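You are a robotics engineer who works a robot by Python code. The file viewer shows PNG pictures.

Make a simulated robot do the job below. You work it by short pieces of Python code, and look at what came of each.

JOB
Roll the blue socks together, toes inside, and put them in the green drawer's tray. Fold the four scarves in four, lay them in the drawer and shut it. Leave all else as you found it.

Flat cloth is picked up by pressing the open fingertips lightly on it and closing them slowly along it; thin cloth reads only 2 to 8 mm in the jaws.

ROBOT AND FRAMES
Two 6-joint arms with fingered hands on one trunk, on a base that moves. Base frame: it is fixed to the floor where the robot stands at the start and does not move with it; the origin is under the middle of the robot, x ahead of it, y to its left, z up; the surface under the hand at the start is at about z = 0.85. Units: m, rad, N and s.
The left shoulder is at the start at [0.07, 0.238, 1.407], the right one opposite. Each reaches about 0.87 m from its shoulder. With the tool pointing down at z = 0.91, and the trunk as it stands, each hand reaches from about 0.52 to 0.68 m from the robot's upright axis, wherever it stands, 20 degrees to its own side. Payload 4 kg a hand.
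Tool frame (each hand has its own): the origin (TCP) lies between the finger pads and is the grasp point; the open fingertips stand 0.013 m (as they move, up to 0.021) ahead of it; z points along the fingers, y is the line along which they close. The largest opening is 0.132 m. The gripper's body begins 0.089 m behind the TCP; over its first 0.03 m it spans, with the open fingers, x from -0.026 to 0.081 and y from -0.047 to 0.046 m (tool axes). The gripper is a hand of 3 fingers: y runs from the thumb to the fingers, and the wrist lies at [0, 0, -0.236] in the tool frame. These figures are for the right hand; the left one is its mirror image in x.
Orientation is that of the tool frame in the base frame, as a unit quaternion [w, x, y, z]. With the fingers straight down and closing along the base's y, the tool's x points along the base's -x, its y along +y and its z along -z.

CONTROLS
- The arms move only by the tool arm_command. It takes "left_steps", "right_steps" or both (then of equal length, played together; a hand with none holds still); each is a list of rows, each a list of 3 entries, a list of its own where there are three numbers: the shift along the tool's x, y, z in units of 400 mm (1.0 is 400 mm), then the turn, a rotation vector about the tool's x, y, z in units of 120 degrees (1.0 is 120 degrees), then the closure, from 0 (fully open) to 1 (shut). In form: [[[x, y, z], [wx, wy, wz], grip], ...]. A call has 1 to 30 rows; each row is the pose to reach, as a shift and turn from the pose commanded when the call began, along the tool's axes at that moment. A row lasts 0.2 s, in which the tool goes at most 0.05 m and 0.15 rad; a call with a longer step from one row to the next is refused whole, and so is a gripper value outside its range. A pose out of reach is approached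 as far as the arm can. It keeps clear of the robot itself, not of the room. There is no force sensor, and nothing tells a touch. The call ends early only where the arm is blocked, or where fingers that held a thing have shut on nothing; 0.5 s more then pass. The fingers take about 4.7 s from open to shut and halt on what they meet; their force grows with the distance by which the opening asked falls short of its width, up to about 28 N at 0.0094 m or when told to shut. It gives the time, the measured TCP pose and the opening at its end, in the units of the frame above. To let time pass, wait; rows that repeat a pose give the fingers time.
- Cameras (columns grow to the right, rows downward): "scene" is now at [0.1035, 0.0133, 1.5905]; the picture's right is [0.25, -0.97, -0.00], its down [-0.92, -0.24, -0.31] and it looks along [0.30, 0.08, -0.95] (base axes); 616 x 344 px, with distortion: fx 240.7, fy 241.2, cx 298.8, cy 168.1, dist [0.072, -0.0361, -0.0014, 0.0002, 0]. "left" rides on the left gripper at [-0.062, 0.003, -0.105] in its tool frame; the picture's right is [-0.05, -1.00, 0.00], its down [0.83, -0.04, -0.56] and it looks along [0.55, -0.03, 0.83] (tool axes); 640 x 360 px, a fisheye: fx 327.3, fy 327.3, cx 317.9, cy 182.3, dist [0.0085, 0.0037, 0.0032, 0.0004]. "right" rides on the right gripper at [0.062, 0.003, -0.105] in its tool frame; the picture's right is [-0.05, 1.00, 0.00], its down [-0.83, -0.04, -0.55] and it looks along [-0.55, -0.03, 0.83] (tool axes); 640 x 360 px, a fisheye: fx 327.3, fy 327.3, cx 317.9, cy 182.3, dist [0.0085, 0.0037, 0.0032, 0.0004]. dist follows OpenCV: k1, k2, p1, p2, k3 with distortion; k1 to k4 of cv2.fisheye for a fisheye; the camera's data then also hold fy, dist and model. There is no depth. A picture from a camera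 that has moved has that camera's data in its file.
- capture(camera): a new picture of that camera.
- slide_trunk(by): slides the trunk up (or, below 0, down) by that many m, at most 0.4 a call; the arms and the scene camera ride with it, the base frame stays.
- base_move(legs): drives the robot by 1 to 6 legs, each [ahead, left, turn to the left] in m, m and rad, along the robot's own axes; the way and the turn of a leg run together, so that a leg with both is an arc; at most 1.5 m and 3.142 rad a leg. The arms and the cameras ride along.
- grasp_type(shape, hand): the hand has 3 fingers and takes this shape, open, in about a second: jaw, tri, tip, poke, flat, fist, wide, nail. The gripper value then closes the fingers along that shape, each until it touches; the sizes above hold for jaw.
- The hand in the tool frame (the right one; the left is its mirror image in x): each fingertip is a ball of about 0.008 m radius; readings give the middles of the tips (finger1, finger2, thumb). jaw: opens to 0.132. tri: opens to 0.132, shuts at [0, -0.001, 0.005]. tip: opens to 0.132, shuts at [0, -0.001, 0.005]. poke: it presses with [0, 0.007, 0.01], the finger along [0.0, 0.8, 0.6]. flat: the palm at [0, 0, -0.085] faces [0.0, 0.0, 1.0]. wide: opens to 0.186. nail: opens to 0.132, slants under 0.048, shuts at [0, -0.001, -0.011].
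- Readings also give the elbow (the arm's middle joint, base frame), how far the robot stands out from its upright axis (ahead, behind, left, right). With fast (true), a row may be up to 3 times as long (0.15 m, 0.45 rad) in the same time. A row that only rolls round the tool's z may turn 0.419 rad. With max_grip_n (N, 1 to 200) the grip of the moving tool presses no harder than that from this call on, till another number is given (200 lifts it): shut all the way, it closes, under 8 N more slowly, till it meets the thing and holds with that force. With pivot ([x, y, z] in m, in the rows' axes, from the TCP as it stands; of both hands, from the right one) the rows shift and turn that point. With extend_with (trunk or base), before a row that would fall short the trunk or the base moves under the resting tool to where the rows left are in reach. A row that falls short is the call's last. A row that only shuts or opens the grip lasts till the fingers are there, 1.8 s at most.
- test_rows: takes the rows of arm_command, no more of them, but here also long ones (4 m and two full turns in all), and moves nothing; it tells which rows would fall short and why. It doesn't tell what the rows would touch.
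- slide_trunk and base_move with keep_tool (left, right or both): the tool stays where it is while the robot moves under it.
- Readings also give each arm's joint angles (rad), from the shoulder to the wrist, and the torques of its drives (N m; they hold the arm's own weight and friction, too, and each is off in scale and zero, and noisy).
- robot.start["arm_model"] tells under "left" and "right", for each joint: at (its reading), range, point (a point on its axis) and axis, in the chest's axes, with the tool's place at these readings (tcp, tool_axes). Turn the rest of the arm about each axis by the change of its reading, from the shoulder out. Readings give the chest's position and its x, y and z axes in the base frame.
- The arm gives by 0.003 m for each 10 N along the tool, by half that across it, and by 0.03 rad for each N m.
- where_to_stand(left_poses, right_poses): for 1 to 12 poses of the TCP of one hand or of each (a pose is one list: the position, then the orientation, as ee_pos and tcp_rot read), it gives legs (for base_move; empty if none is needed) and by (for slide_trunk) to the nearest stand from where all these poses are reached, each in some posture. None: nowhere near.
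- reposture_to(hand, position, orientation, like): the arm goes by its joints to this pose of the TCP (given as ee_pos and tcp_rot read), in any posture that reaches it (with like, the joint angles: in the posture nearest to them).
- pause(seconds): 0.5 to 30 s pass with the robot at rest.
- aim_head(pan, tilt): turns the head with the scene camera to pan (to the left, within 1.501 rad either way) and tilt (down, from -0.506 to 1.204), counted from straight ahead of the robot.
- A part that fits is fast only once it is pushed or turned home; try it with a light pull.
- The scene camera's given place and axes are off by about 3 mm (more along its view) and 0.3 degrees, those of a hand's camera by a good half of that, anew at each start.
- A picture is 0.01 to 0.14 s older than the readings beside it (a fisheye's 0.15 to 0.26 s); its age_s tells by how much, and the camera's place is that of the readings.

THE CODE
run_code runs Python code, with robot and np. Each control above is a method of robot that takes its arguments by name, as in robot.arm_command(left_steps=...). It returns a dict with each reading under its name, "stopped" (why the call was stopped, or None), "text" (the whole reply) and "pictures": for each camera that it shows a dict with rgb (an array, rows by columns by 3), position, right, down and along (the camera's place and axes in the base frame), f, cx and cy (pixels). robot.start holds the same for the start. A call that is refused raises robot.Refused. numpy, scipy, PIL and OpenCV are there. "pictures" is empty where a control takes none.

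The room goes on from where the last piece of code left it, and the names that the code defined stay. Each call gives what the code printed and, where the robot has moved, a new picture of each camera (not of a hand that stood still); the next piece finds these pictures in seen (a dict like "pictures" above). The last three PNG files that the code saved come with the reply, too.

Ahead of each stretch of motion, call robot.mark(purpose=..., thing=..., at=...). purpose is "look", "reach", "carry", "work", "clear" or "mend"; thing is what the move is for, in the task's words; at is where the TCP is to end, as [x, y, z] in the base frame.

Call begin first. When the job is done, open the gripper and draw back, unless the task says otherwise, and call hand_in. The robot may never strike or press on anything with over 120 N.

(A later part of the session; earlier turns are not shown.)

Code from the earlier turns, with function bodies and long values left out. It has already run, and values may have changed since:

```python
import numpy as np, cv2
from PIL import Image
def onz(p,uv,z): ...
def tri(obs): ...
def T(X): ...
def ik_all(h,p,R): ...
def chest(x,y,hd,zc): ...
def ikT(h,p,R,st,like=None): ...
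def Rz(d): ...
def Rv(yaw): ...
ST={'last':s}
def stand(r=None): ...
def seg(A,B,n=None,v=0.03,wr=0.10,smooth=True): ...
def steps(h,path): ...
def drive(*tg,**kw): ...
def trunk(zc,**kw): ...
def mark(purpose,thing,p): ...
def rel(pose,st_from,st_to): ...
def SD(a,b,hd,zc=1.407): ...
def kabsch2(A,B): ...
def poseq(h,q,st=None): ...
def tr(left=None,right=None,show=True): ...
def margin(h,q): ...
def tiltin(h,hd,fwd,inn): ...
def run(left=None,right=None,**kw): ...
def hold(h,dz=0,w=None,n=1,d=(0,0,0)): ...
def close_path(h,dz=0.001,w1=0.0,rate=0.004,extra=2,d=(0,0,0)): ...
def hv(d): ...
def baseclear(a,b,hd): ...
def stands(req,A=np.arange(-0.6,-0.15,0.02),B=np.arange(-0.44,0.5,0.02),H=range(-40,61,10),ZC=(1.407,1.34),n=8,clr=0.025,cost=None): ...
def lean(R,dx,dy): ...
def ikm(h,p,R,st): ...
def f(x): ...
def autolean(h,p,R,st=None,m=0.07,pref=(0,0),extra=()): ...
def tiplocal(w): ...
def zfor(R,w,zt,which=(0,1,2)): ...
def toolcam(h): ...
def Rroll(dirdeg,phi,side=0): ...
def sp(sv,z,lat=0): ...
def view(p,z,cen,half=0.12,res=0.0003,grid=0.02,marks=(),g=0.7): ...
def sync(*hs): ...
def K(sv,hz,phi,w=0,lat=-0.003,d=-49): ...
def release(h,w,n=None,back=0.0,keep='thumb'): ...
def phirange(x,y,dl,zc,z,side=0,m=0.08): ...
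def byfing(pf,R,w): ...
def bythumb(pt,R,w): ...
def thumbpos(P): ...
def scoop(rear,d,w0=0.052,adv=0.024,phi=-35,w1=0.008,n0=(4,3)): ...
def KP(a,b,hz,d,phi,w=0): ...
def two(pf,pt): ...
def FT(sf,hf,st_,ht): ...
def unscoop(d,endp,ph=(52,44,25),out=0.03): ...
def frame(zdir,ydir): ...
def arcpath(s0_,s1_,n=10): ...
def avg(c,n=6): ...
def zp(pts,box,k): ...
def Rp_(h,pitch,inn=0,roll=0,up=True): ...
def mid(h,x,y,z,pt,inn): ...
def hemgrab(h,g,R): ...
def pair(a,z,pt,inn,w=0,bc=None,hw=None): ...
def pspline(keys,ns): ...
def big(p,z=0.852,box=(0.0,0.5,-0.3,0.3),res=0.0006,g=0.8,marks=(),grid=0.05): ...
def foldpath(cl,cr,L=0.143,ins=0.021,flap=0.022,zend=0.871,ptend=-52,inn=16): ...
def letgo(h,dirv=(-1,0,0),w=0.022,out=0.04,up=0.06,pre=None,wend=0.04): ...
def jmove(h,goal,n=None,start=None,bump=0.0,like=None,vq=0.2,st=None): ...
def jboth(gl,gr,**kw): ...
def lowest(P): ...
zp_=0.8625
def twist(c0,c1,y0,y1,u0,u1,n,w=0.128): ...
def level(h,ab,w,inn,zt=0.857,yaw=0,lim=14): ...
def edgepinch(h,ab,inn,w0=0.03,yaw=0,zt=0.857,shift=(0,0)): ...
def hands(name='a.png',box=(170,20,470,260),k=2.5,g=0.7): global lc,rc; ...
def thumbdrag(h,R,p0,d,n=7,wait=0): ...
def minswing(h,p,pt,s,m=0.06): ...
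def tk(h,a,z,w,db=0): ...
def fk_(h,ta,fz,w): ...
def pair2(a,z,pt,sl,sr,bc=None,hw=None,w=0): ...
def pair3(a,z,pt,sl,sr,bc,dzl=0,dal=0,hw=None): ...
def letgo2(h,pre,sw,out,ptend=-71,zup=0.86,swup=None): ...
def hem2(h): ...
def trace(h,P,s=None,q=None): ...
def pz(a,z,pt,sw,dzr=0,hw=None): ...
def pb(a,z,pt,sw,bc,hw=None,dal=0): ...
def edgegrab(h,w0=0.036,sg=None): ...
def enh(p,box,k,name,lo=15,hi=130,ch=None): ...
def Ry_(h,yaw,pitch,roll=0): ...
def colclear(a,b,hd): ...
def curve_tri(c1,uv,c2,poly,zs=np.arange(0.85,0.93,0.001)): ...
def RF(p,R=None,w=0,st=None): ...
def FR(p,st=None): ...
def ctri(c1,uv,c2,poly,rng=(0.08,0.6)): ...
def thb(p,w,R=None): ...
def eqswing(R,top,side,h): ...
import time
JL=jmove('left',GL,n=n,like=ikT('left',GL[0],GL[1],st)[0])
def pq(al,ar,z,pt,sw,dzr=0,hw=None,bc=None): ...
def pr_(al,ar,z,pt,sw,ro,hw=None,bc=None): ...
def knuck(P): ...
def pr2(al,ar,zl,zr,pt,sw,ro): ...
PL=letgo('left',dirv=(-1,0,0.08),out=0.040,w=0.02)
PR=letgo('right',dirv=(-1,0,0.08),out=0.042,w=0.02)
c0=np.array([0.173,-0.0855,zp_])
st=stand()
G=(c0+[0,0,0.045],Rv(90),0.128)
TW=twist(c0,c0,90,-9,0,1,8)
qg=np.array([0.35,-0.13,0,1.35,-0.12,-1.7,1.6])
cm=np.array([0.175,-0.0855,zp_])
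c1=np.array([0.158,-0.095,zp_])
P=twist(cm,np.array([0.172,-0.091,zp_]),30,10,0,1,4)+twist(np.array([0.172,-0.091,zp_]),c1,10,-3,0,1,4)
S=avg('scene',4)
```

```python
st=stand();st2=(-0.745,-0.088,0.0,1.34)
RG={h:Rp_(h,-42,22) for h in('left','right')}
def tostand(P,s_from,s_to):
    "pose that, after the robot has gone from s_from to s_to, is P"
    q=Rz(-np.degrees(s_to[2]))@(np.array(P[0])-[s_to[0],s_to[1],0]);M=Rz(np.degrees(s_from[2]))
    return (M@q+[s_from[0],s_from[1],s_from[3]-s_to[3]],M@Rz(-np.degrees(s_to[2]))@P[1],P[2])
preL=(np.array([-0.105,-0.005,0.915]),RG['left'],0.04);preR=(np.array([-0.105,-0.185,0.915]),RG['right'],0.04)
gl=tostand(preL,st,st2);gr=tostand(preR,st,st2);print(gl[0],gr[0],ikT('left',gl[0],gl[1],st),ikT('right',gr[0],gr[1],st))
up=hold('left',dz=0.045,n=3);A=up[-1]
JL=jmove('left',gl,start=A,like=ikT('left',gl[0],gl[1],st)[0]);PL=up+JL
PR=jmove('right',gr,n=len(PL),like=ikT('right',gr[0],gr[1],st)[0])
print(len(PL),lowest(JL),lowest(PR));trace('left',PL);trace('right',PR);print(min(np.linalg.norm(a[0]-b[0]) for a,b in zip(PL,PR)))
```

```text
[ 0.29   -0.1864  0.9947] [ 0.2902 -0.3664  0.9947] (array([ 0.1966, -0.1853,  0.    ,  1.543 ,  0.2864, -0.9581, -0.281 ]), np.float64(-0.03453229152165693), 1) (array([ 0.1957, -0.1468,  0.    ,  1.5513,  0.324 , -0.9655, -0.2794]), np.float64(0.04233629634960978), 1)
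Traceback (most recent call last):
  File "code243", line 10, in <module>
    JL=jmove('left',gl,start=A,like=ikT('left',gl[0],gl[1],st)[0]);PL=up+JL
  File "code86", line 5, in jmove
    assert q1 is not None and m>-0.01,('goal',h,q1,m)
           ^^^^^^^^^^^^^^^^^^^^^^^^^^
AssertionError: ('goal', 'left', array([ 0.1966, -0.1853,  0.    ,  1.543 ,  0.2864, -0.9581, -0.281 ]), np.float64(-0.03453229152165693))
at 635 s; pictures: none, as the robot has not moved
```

```python
preL=(np.array([-0.09,0.005,0.915]),Rp_('left',-42,27),0.04);preR=(np.array([-0.09,-0.188,0.915]),Rp_('right',-42,25),0.04)
gl=tostand(preL,st,st2);gr=tostand(preR,st,st2);print(ikT('left',gl[0],gl[1],st),ikT('right',gr[0],gr[1],st))
JL=jmove('left',gl,start=A,like=ikT('left',gl[0],gl[1],st)[0]);PL=up+JL
PR=jmove('right',gr,n=len(PL),like=ikT('right',gr[0],gr[1],st)[0])
print(len(PL),lowest(JL),lowest(PR));trace('left',PL);trace('right',PR);print(min(np.linalg.norm(a[0]-b[0]) for a,b in zip(PL,PR)))
BG={'left':-0.042,'right':-0.156}
for h in BG:
    print(h,['%.2f/%d'%ikT(h,p[0],p[1],st2)[1:] for p in [tk(h,-0.055,0.845,0.04,0.02 if h=='left' else -0.02),fk_(h,-0.011,0.868,0.036),fk_(h,-0.01,0.8565,0.036),tk(h,-0.008,0.849,0)]])
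```

```text
(array([ 0.2625, -0.0966,  0.    ,  1.4512,  0.4821, -0.9596, -0.3483]), np.float64(0.14276995723071487), 1) (array([ 0.2542, -0.0992,  0.    ,  1.4699,  0.4363, -0.9576, -0.32  ]), np.float64(0.13766264712929394), 1)
19 0.888 0.918
left 0.04/1 0.03/1 0.02/1 0.02/1 0.03/1 0.04/1 0.04/1 0.05/1 0.06/1 0.07/1 0.08/1 0.09/1 0.10/1 0.11/1 0.12/1 0.13/1 0.13/1 0.14/1 0.14/1
right 0.70/3 0.71/3 0.73/1 0.70/1 0.66/1 0.62/1 0.58/1 0.54/1 0.49/1 0.45/1 0.41/1 0.36/1 0.32/1 0.28/1 0.25/1 0.21/1 0.18/1 0.16/1 0.14/1
0.19299999999999998
left ['0.07/1', '0.19/1', '0.17/3', '0.15/1']
right ['0.15/1', '0.25/1', '0.23/3', '0.21/1']
at 635 s; pictures: none, as the robot has not moved
```

```python
mark('reach','near end of the purple scarf',(-0.008,-0.156,0.856))
run(PL,PR)
S=avg('scene',4);Image.fromarray(big(S,box=(-0.05,0.36,-0.25,0.08),res=0.0004)).save('s.png')
drive((-0.745,-0.088,0));trunk(1.34)
hands('a.png',box=(0,0,640,360),k=1.4)
```

```text
t 639.5 stopped None stand -0.349 -0.270 0.1 z1.420
  left p [ 0.3035 -0.1744  0.9942] err mm [-1.4  2.1 -0.5] rot err [0.6 0.1 0.1] w 0.0391 tipz [1.0149 1.008  0.9704] 
     q [0.248, -0.099, 0.0, 1.478, 0.468, -0.97, -0.344] tq [8.63, -2.12, 0.55, 8.23, 0.48, 0.58, 0.04]
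  right p [ 0.3054 -0.3699  0.996 ] err mm [ 0.2 -0.5  1.3] rot err [ 0.4  0.5 -0.5] w 0.0385 tipz [1.0172 1.0104 0.971 ] 
     q [0.246, -0.099, 0.0, 1.492, 0.429, -0.97, -0.3] tq [11.2, -1.99, 0.17, 7.1, 0.43, 0.56, -0.02]
t 642.8 stopped None stand -0.744 -0.088 -0.2 z1.420
  left p [-0.0902  0.004   0.994 ] err mm [-1.4  2.1 -0.5] rot err [0.6 0.1 0.2] w 0.0391 tipz [1.0156 1.0078 0.9701] 
     q [0.251, -0.099, 0.0, 1.475, 0.468, -0.967, -0.346] tq [8.53, -0.92, 0.66, 7.9, 0.61, 0.71, -0.02]
  right p [-0.0898 -0.1913  0.9956] err mm [ 0.2 -0.5  1.3] rot err [ 0.4  0.5 -0.5] w 0.0385 tipz [1.0168 1.0101 0.9706] 
     q [0.246, -0.101, 0.0, 1.491, 0.428, -0.967, -0.302] tq [11.78, -1.99, 0.35, 6.53, 0.49, 0.68, -0.03]
t 644.4 stopped None stand -0.744 -0.088 -0.2 z1.340
  left p [-0.0901  0.004   0.9155] err mm [-1.4  2.1 -0.5] rot err [0.6 0.1 0.1] w 0.0391 tipz [0.937  0.9293 0.8917] 
     q [0.251, -0.099, 0.0, 1.477, 0.468, -0.97, -0.344] tq [7.95, -1.58, 0.36, 7.79, 0.63, 0.72, -0.01]
  right p [-0.0899 -0.1915  0.9167] err mm [ 0.2 -0.5  1.3] rot err [ 0.4  0.5 -0.5] w 0.0385 tipz [0.9379 0.9312 0.8916] 
     q [0.244, -0.099, 0.0, 1.494, 0.428, -0.967, -0.302] tq [10.87, -1.59, 0.37, 6.78, 0.52, 0.65, -0.05]
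at 644 s; pictures: scene, right, left, s.png, a.png
```

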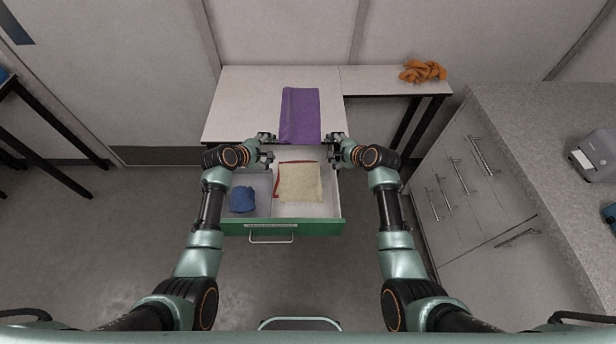

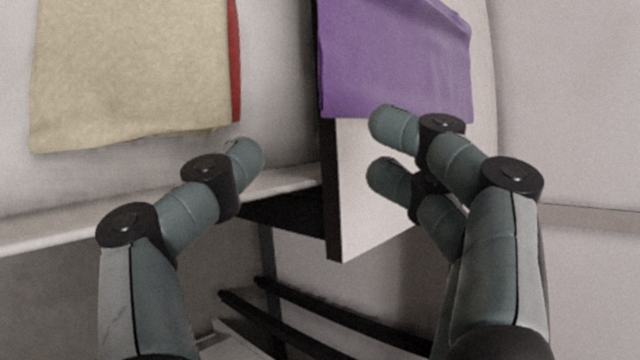

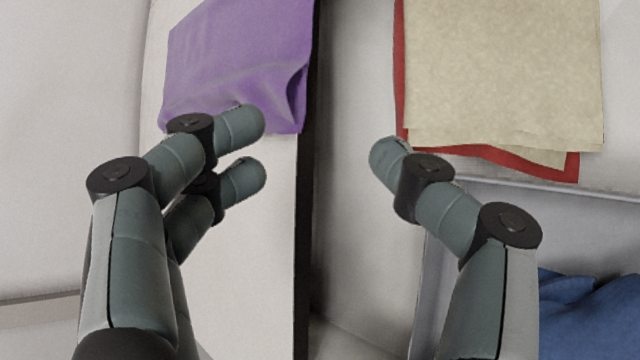

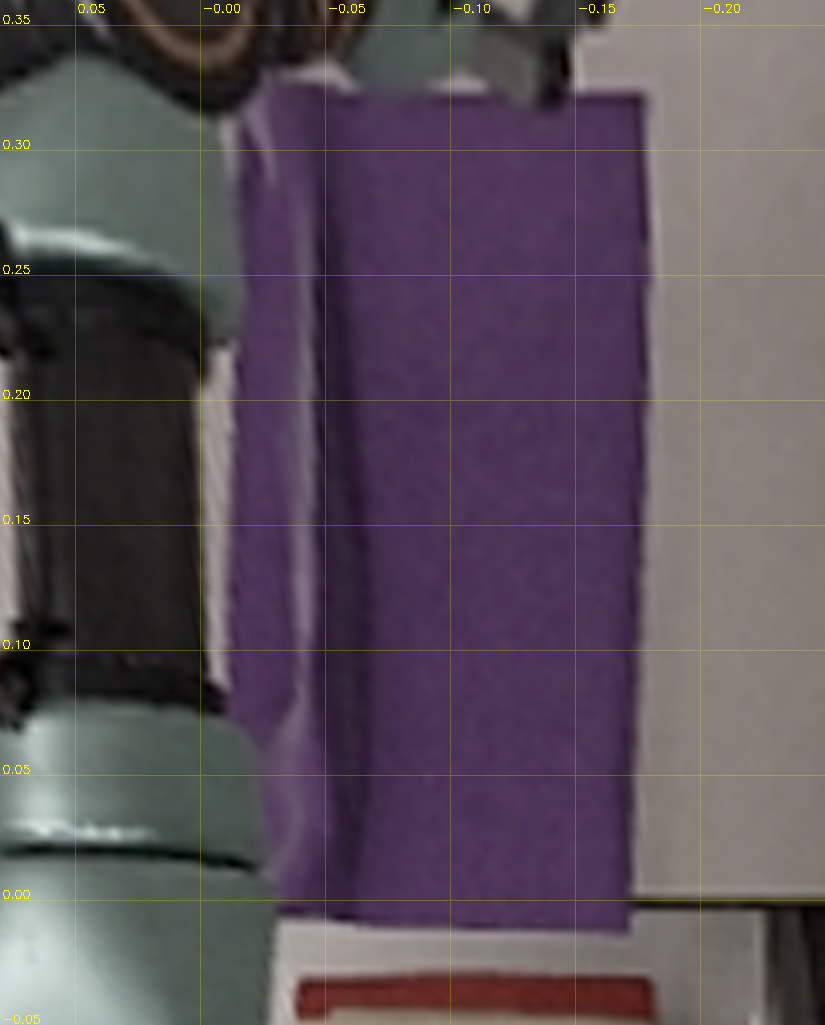

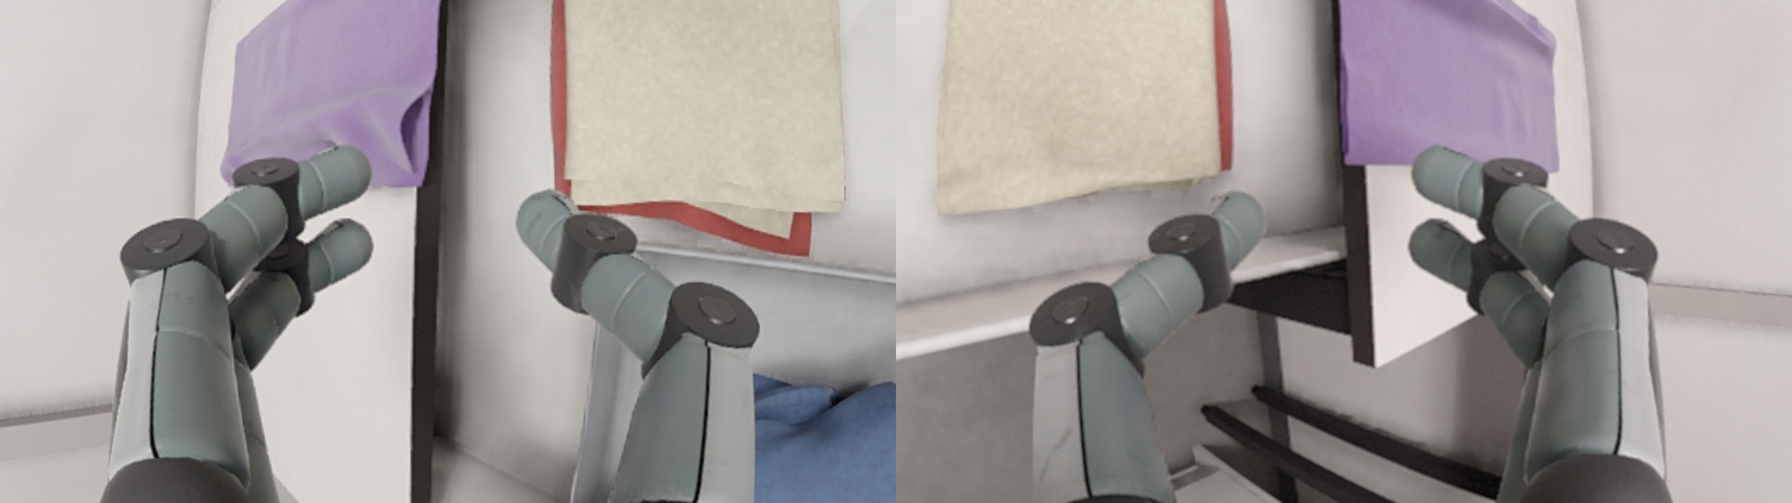

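```python
lc=avg('left',10);rc=avg('right',10);S=avg('scene',8)
bl=(220,10,350,150);enh(lc,bl,7,'l.png',20,170);enh(S,(265,80,335,155),12,'s.png',20,170)
Image.fromarray(np.hstack([view(lc,0.852,(0.02,-0.05),half=0.07,res=0.0002,grid=0.01),view(rc,0.852,(0.02,-0.14),half=0.07,res=0.0002,grid=0.01)])).save('a.png')
```

```text
at 644 s; pictures: l.png, s.png, a.png
```

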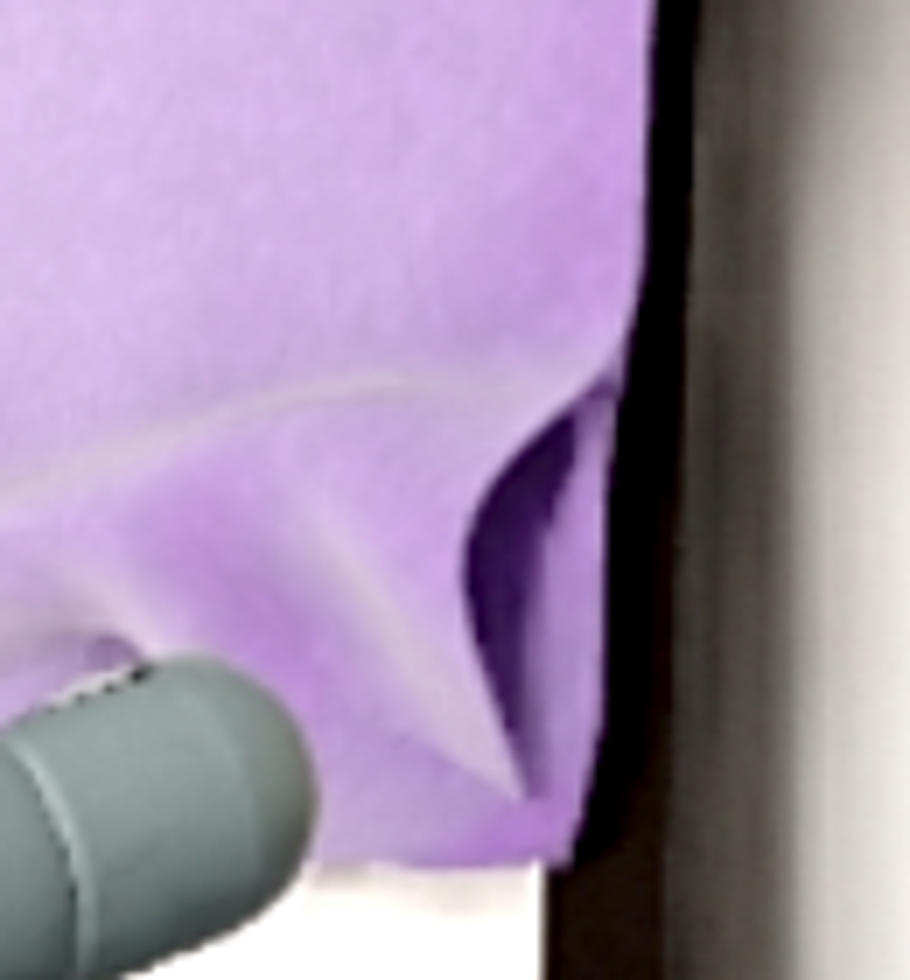

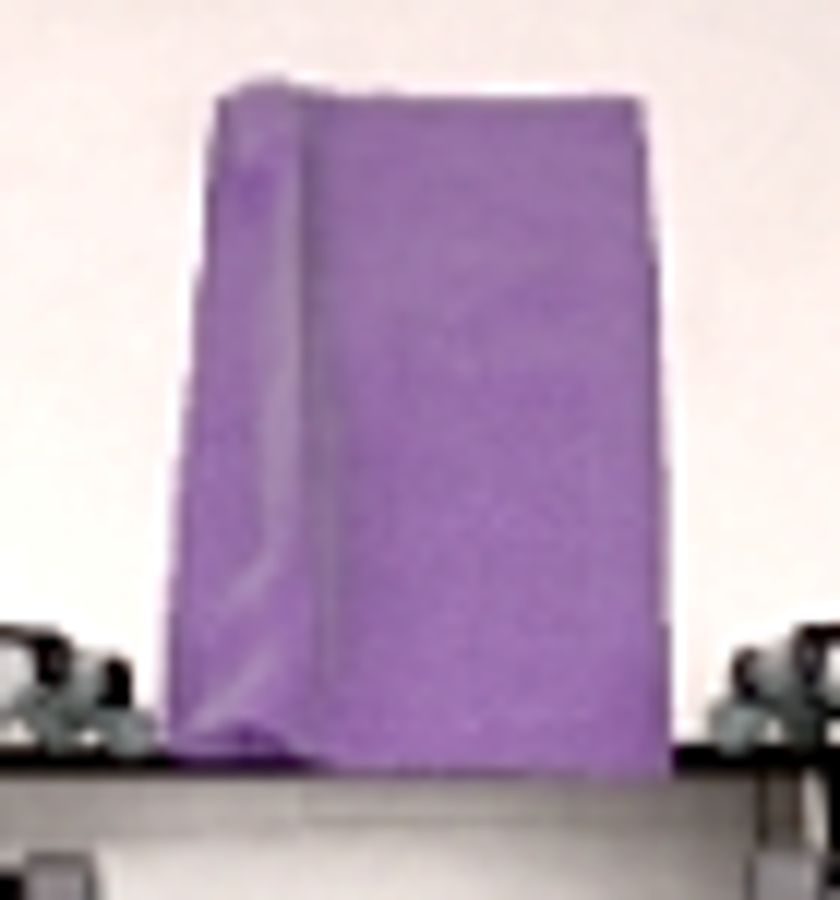

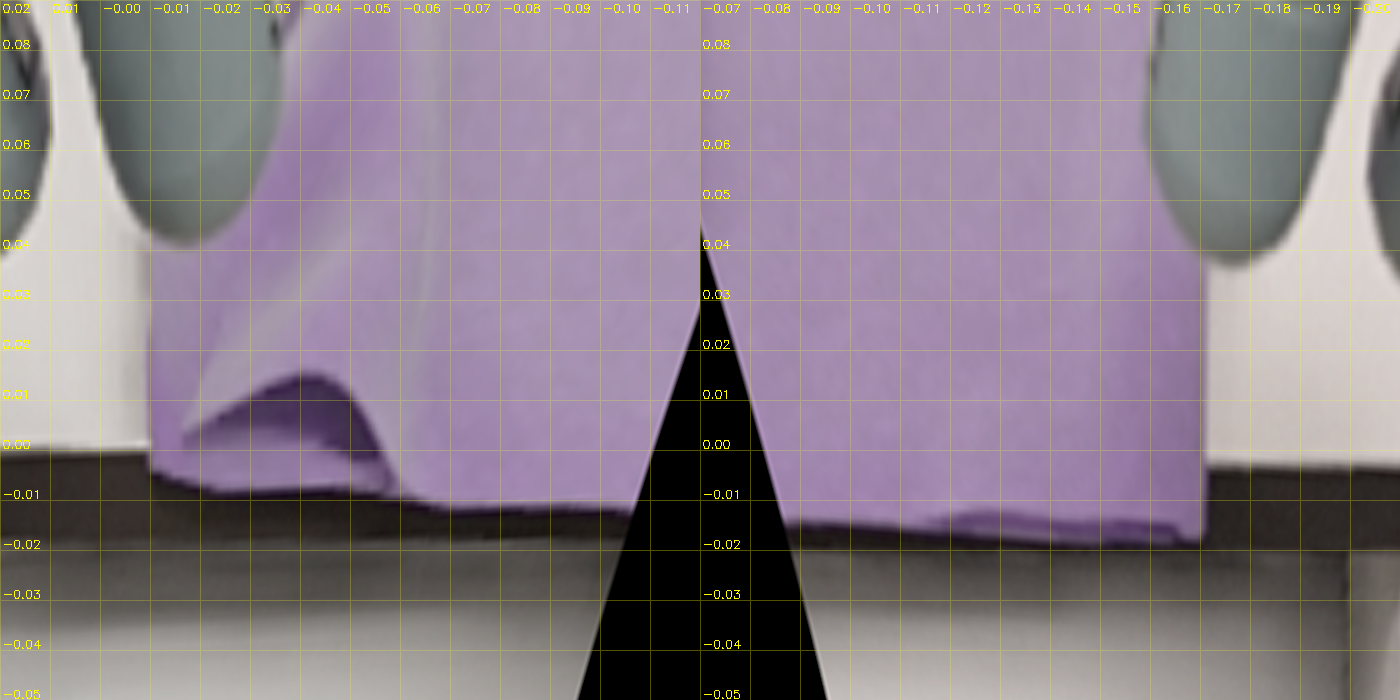

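```python
BG={'left':-0.035,'right':-0.157}
PL=edgegrab('left');PR=edgegrab('right');trace('left',PL);trace('right',PR);print(steps('left',PL),steps('right',PR))
print(np.round([thumbpos(p) for p in PL][4:14],3))
run(PL,PR);hands('a.png')
```

```text
left 0.13/1 0.11/1 0.10/1 0.09/1 0.08/1 0.09/1 0.10/1 0.13/1 0.18/1 0.21/1 0.22/1 0.23/1 0.23/3 0.23/1 0.22/1 0.21/1 0.20/1 0.20/1 0.19/1 0.18/1 0.18/1 0.17/1 0.17/1 0.17/1 0.17/1
right 0.13/1 0.13/1 0.12/1 0.12/1 0.12/1 0.13/1 0.15/1 0.18/1 0.22/1 0.25/1 0.26/1 0.27/1 0.24/3 0.27/1 0.26/1 0.25/1 0.24/1 0.23/1 0.23/1 0.22/1 0.22/1 0.21/1 0.21/1 0.21/1 0.21/1
(np.float64(0.0207), np.float64(0.013)) (np.float64(0.0207), np.float64(0.007))
[[-0.074 -0.008  0.856]
 [-0.065 -0.012  0.851]
 [-0.055 -0.015  0.845]
 [-0.039 -0.022  0.841]
 [-0.021 -0.031  0.837]
 [-0.011 -0.035  0.833]
 [-0.01  -0.035  0.829]
 [-0.01  -0.035  0.825]
 [-0.01  -0.035  0.821]
 [-0.01  -0.035  0.824]]
t 649.8 stopped None stand -0.744 -0.088 -0.2 z1.340
  left p [-0.0065 -0.0314  0.8583] err mm [-1.1  2.1  0.9] rot err [ 0.7 -0.2  0.3] w 0.0 tipz [0.862  0.8586 0.852 ] 
     q [0.581, -0.166, 0.0, 0.799, 0.389, -0.585, -0.377] tq [8.43, -1.69, 0.47, 4.85, -0.19, -0.11, 0.05]
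  right p [-0.005  -0.1587  0.8595] err mm [ 0.4 -0.2  2.1] rot err [ 0.7  0.4 -0.3] w 0.0053 tipz [0.8657 0.8597 0.8559] 
     q [0.593, -0.141, 0.0, 0.787, 0.457, -0.604, -0.41] tq [12.76, -1.34, 0.21, 4.33, -0.04, -0.02, 0.02]
at 650 s; pictures: scene, right, left, a.png
```

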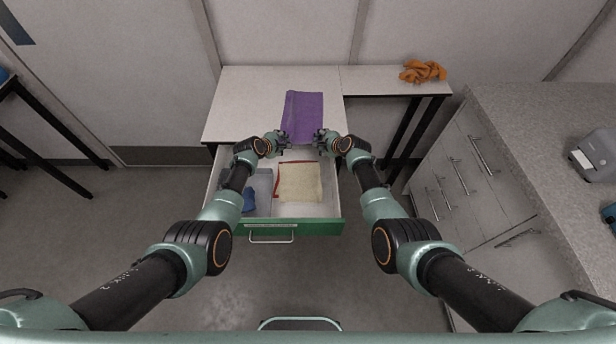

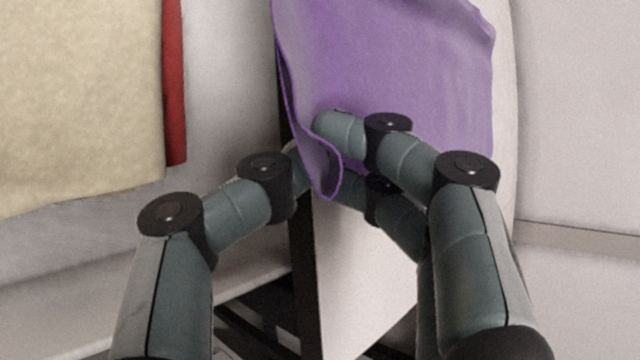

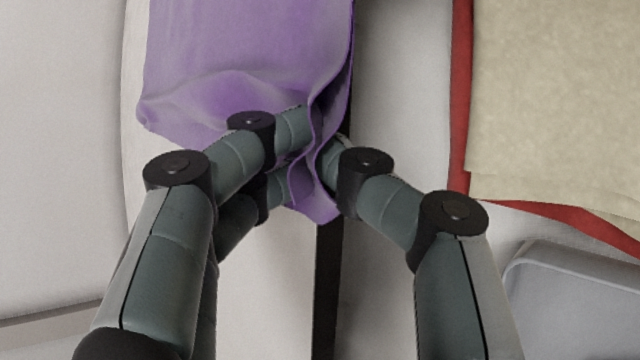

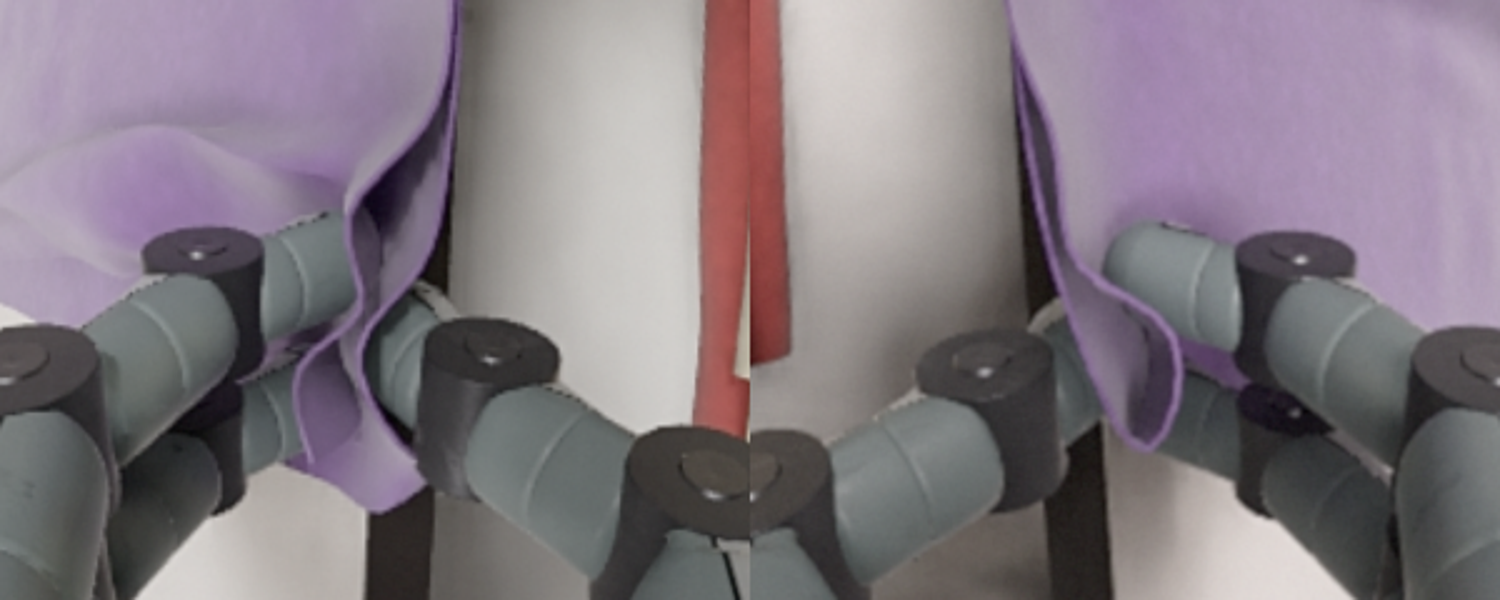

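```python
BC=-0.096;HW=0.0635
ks=[pair2(-0.008,0.90,-44,23,22),pair2(-0.012,1.0,-48,27,23),pair2(-0.035,1.085,-55,28,23),pair2(-0.075,1.115,-61,31,26)]
PL,PR=pspline(ks,[3,5,4,4]);trace('left',PL);trace('right',PR)
mark('carry','purple scarf to the drawer',(-0.141,-0.16,0.772))
run(PL,PR);hands('a.png',box=(0,0,640,360),k=1.3)
```

```text
left 0.16/1 0.15/1 0.14/1 0.14/1 0.15/1 0.16/1 0.17/1 0.18/1 0.19/1 0.20/1 0.21/1 0.21/1 0.22/1 0.23/1 0.24/1 0.24/1
right 0.19/1 0.18/1 0.17/1 0.16/1 0.15/1 0.15/1 0.16/1 0.16/1 0.16/1 0.17/1 0.17/1 0.17/1 0.19/1 0.19/1 0.20/1 0.20/1
t 653.9 stopped None stand -0.743 -0.088 -0.2 z1.340
  left p [-0.0767 -0.0331  1.1134] err mm [-1.7 -0.6 -1.6] rot err [ 0.8 -0.2  0.1] w 0.0 tipz [1.1168 1.1074 1.1084] 
     q [0.709, -0.169, 0.0, 1.534, 0.365, -1.707, 0.086] tq [11.74, -0.74, 0.54, 6.34, -0.19, 0.44, 0.01]
  right p [-0.0728 -0.1615  1.1154] err mm [ 2.2 -2.   0.4] rot err [ 0.3  0.6 -0.6] w 0.0043 tipz [1.1207 1.1114 1.1128] 
     q [0.733, -0.175, 0.0, 1.527, 0.288, -1.737, 0.098] tq [16.3, -0.72, 0.17, 5.75, 0.01, 0.52, -0.05]
at 654 s; pictures: scene, right, left, a.png
```

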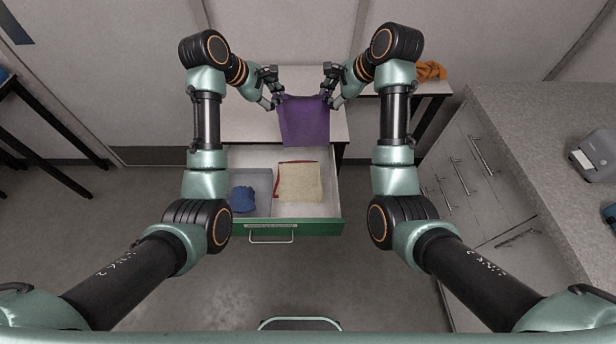

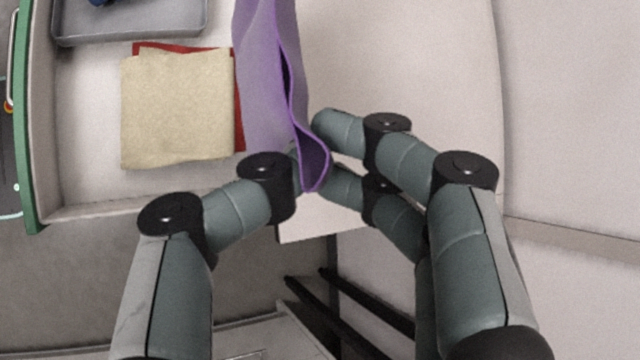

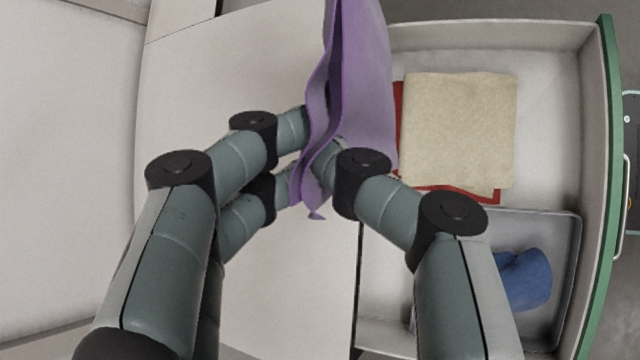

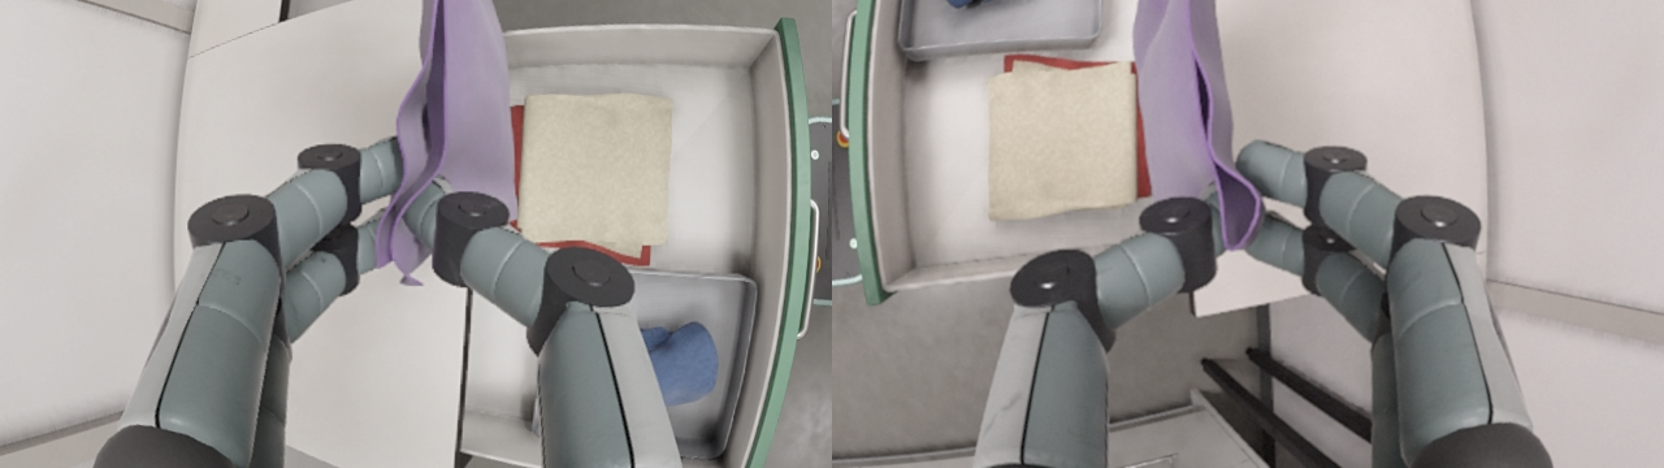

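```python
drive((-0.815,-0.085,0))
bc=-0.097
ks=[pair3(-0.205,1.098,-63,37,30,bc),pair3(-0.25,1.072,-65,41,33,bc)]
PL,PR=pspline(ks,[5,5]);trace('left',PL);trace('right',PR);run(PL,PR)
time.sleep(1.0)
S=avg('scene',4);enh(S,(230,90,380,240),6,'s.png',10,170);hands('a.png',box=(0,0,640,360),k=1.3)
```

```text
t 656.0 stopped None stand -0.815 -0.084 0.0 z1.340
  left p [-0.1487 -0.0269  1.1129] err mm [-1.7 -0.6 -1.6] rot err [ 0.8 -0.2  0.1] w 0.0 tipz [1.1163 1.1069 1.1079] 
     q [0.71, -0.169, 0.0, 1.527, 0.365, -1.703, 0.084] tq [11.89, -0.47, 0.45, 6.84, 0.08, 0.57, -0.03]
  right p [-0.1444 -0.155   1.1153] err mm [ 2.2 -1.9  0.4] rot err [ 0.3  0.6 -0.6] w 0.0043 tipz [1.1206 1.1113 1.1127] 
     q [0.735, -0.175, 0.0, 1.52, 0.288, -1.733, 0.098] tq [16.48, -0.94, 0.19, 5.85, 0.07, 0.56, -0.06]
left 0.22/1 0.20/1 0.19/1 0.18/1 0.17/1 0.16/1 0.16/1 0.15/1 0.15/1 0.14/1
right 0.19/1 0.19/1 0.18/1 0.18/1 0.17/1 0.16/1 0.15/1 0.14/1 0.13/1 0.12/1
t 659.0 stopped None stand -0.815 -0.085 0.0 z1.340
  left p [-0.2515 -0.0347  1.0694] err mm [-1.5 -1.2 -2.6] rot err [ 0.9 -0.3  0.2] w 0.0 tipz [1.0745 1.0616 1.0649] 
     q [0.396, -0.136, 0.0, 1.857, 0.579, -1.777, 0.122] tq [9.06, -0.95, 0.61, 6.26, 0.31, 0.5, 0.0]
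  right p [-0.2483 -0.1609  1.0732] err mm [ 1.7 -0.4  1.2] rot err [ 0.2  0.6 -0.8] w 0.0043 tipz [1.0797 1.0675 1.0709] 
     q [0.426, -0.133, 0.0, 1.89, 0.459, -1.85, 0.15] tq [12.57, -1.81, 0.14, 5.51, 0.13, 0.42, -0.01]
at 661 s; pictures: scene, right, left, s.png, a.png
```

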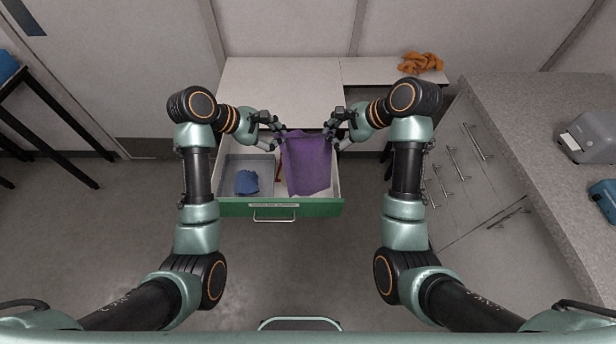

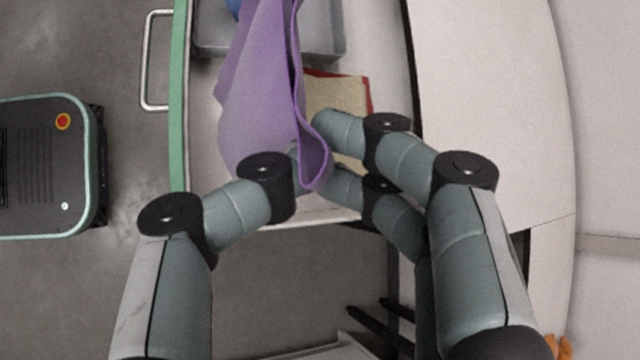

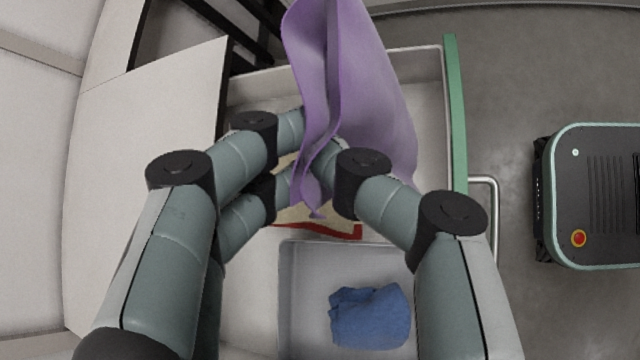

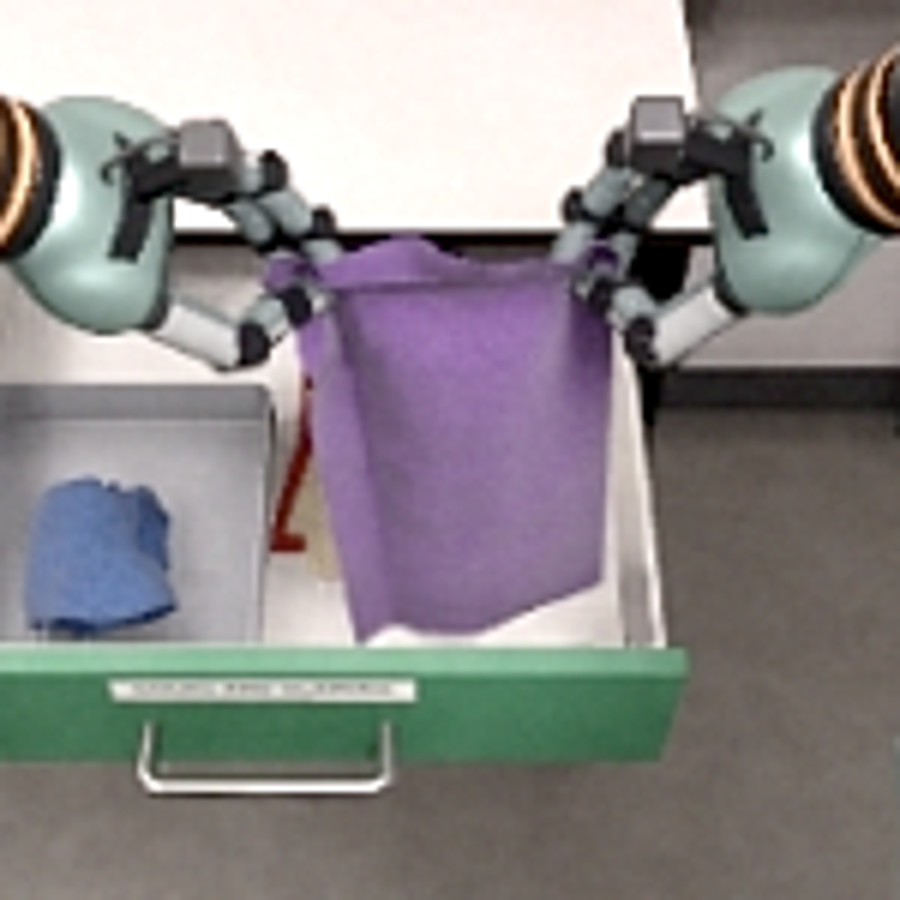

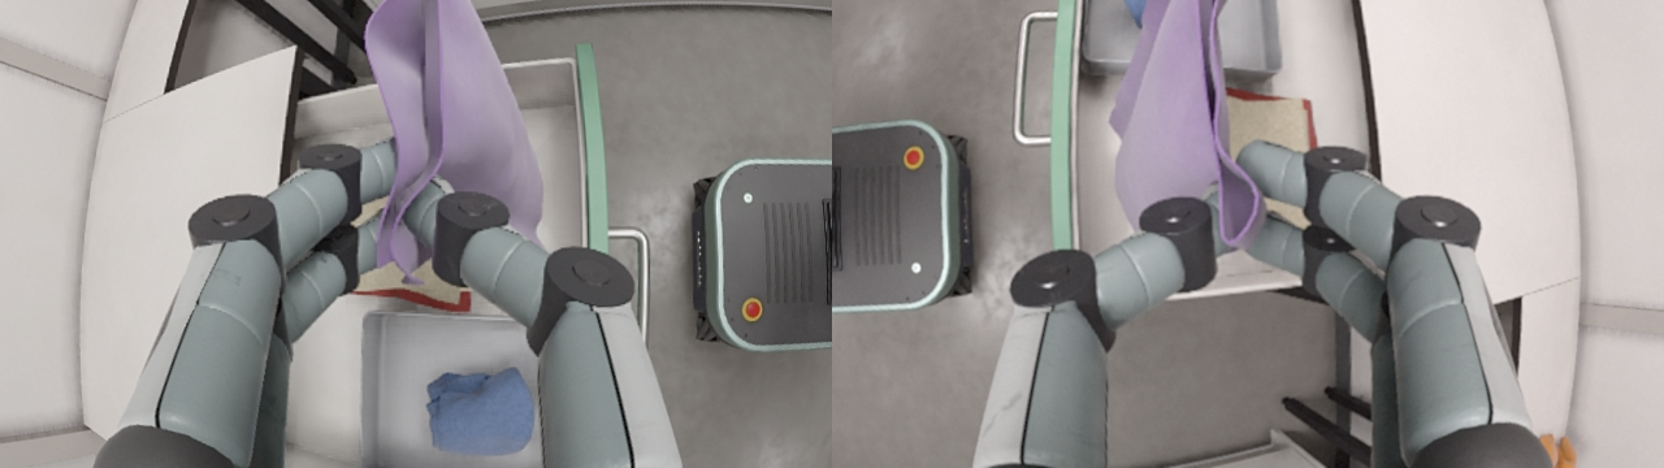

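```python
for z in (0.75,0.765): print(z,np.round(onz(S,zp([(603,580),(490,632),(390,627),(357,645)],(230,90),6),z),3).tolist())
X,e=tri([(S,zp([(357,645)],(230,90),6)[0]),(rc,(213,95))]);print(X,e)
enh(rc,(190,0,370,230),4.5,'r.png',20,190)
```

```text
0.75 [[-0.21, -0.204, 0.75], [-0.248, -0.131, 0.75], [-0.244, -0.068, 0.75], [-0.257, -0.048, 0.75]]
0.765 [[-0.219, -0.202, 0.765], [-0.256, -0.13, 0.765], [-0.253, -0.069, 0.765], [-0.265, -0.049, 0.765]]
[-0.2592 -0.0484  0.7543] [array([-0., -0.]), array([-0., -0.])]
at 661 s; pictures: r.png
```

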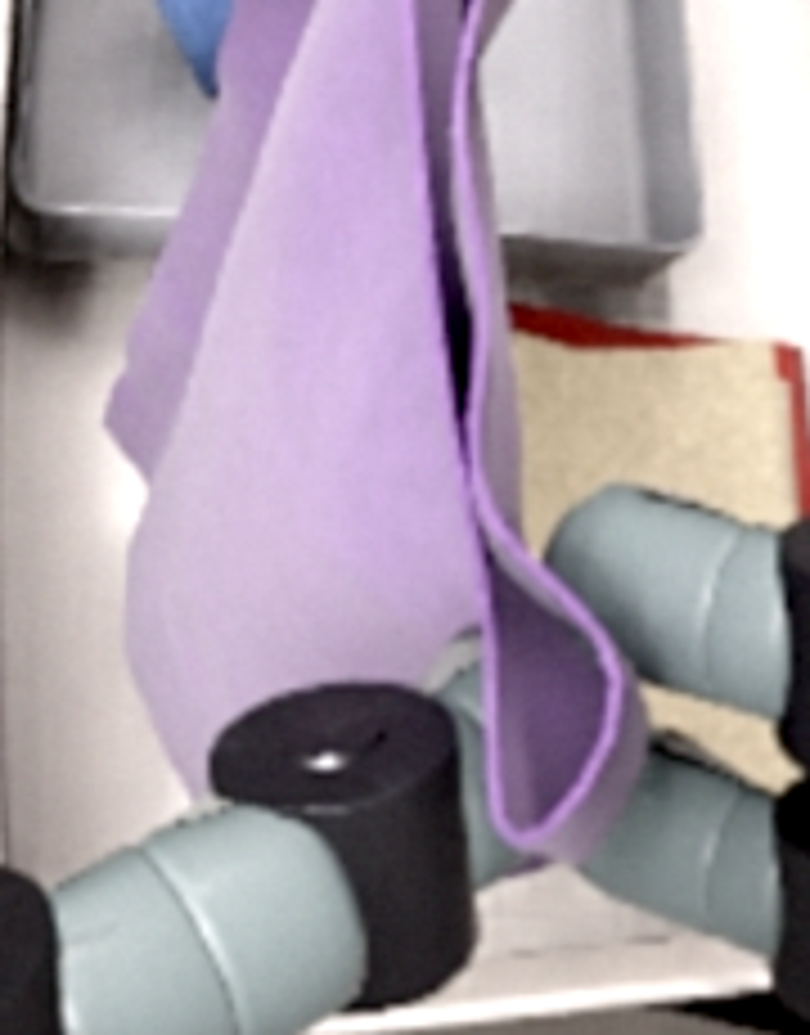

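```python
mark('work','second fold of the purple scarf, in the drawer',(-0.141,-0.16,0.772))
ks=[pair3(-0.243,1.055,-64,40,33,bc,dzl=0.011),pair3(-0.175,1.047,-58,35,28,bc,dzl=0.012),pair3(-0.128,1.018,-54,30,24,bc,dzl=0.011),pair3(-0.088,0.972,-50,25,20,bc,dzl=0.008)]
PL,PR=pspline(ks,[4,6,4,4]);trace('left',PL);trace('right',PR);run(PL,PR)
S=avg('scene',4);enh(S,(230,90,380,240),6,'s.png',10,170);hands('a.png',box=(0,0,640,360),k=1.3)
Image.fromarray(np.hstack([view(c,0.75,(-0.15,-0.095),half=0.14,res=0.0004,grid=0.02) for c in (lc,rc)])).save('b.png')
```

```text
left 0.14/1 0.13/1 0.13/1 0.13/1 0.11/1 0.11/1 0.11/1 0.12/1 0.13/1 0.14/1 0.14/1 0.14/1 0.13/1 0.13/1 0.13/1 0.13/1 0.13/1 0.13/1
right 0.12/1 0.12/1 0.12/1 0.12/1 0.10/1 0.09/1 0.10/1 0.11/1 0.11/1 0.12/1 0.12/1 0.12/1 0.12/1 0.12/1 0.12/1 0.13/1 0.13/1 0.13/1
t 665.1 stopped None stand -0.814 -0.085 0.0 z1.340
  left p [-0.0876 -0.0331  0.9779] err mm [ 0.4  0.4 -2.1] rot err [ 0.5 -0.3  0.2] w 0.0 tipz [0.9809 0.9738 0.9726] 
     q [0.602, -0.192, 0.0, 1.204, 0.262, -1.122, -0.141] tq [11.38, -0.66, 0.44, 8.2, -0.28, 0.81, -0.01]
  right p [-0.0868 -0.1617  0.9711] err mm [ 1.2 -1.2 -0.9] rot err [ 0.4  0.6 -0.6] w 0.0043 tipz [0.9763 0.9688 0.9678] 
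     q [0.59, -0.175, 0.0, 1.227, 0.194, -1.131, -0.087] tq [14.93, -1.61, 0.12, 7.38, -0.28, 0.66, -0.03]
at 665 s; pictures: scene, right, left, s.png, a.png, b.png
```

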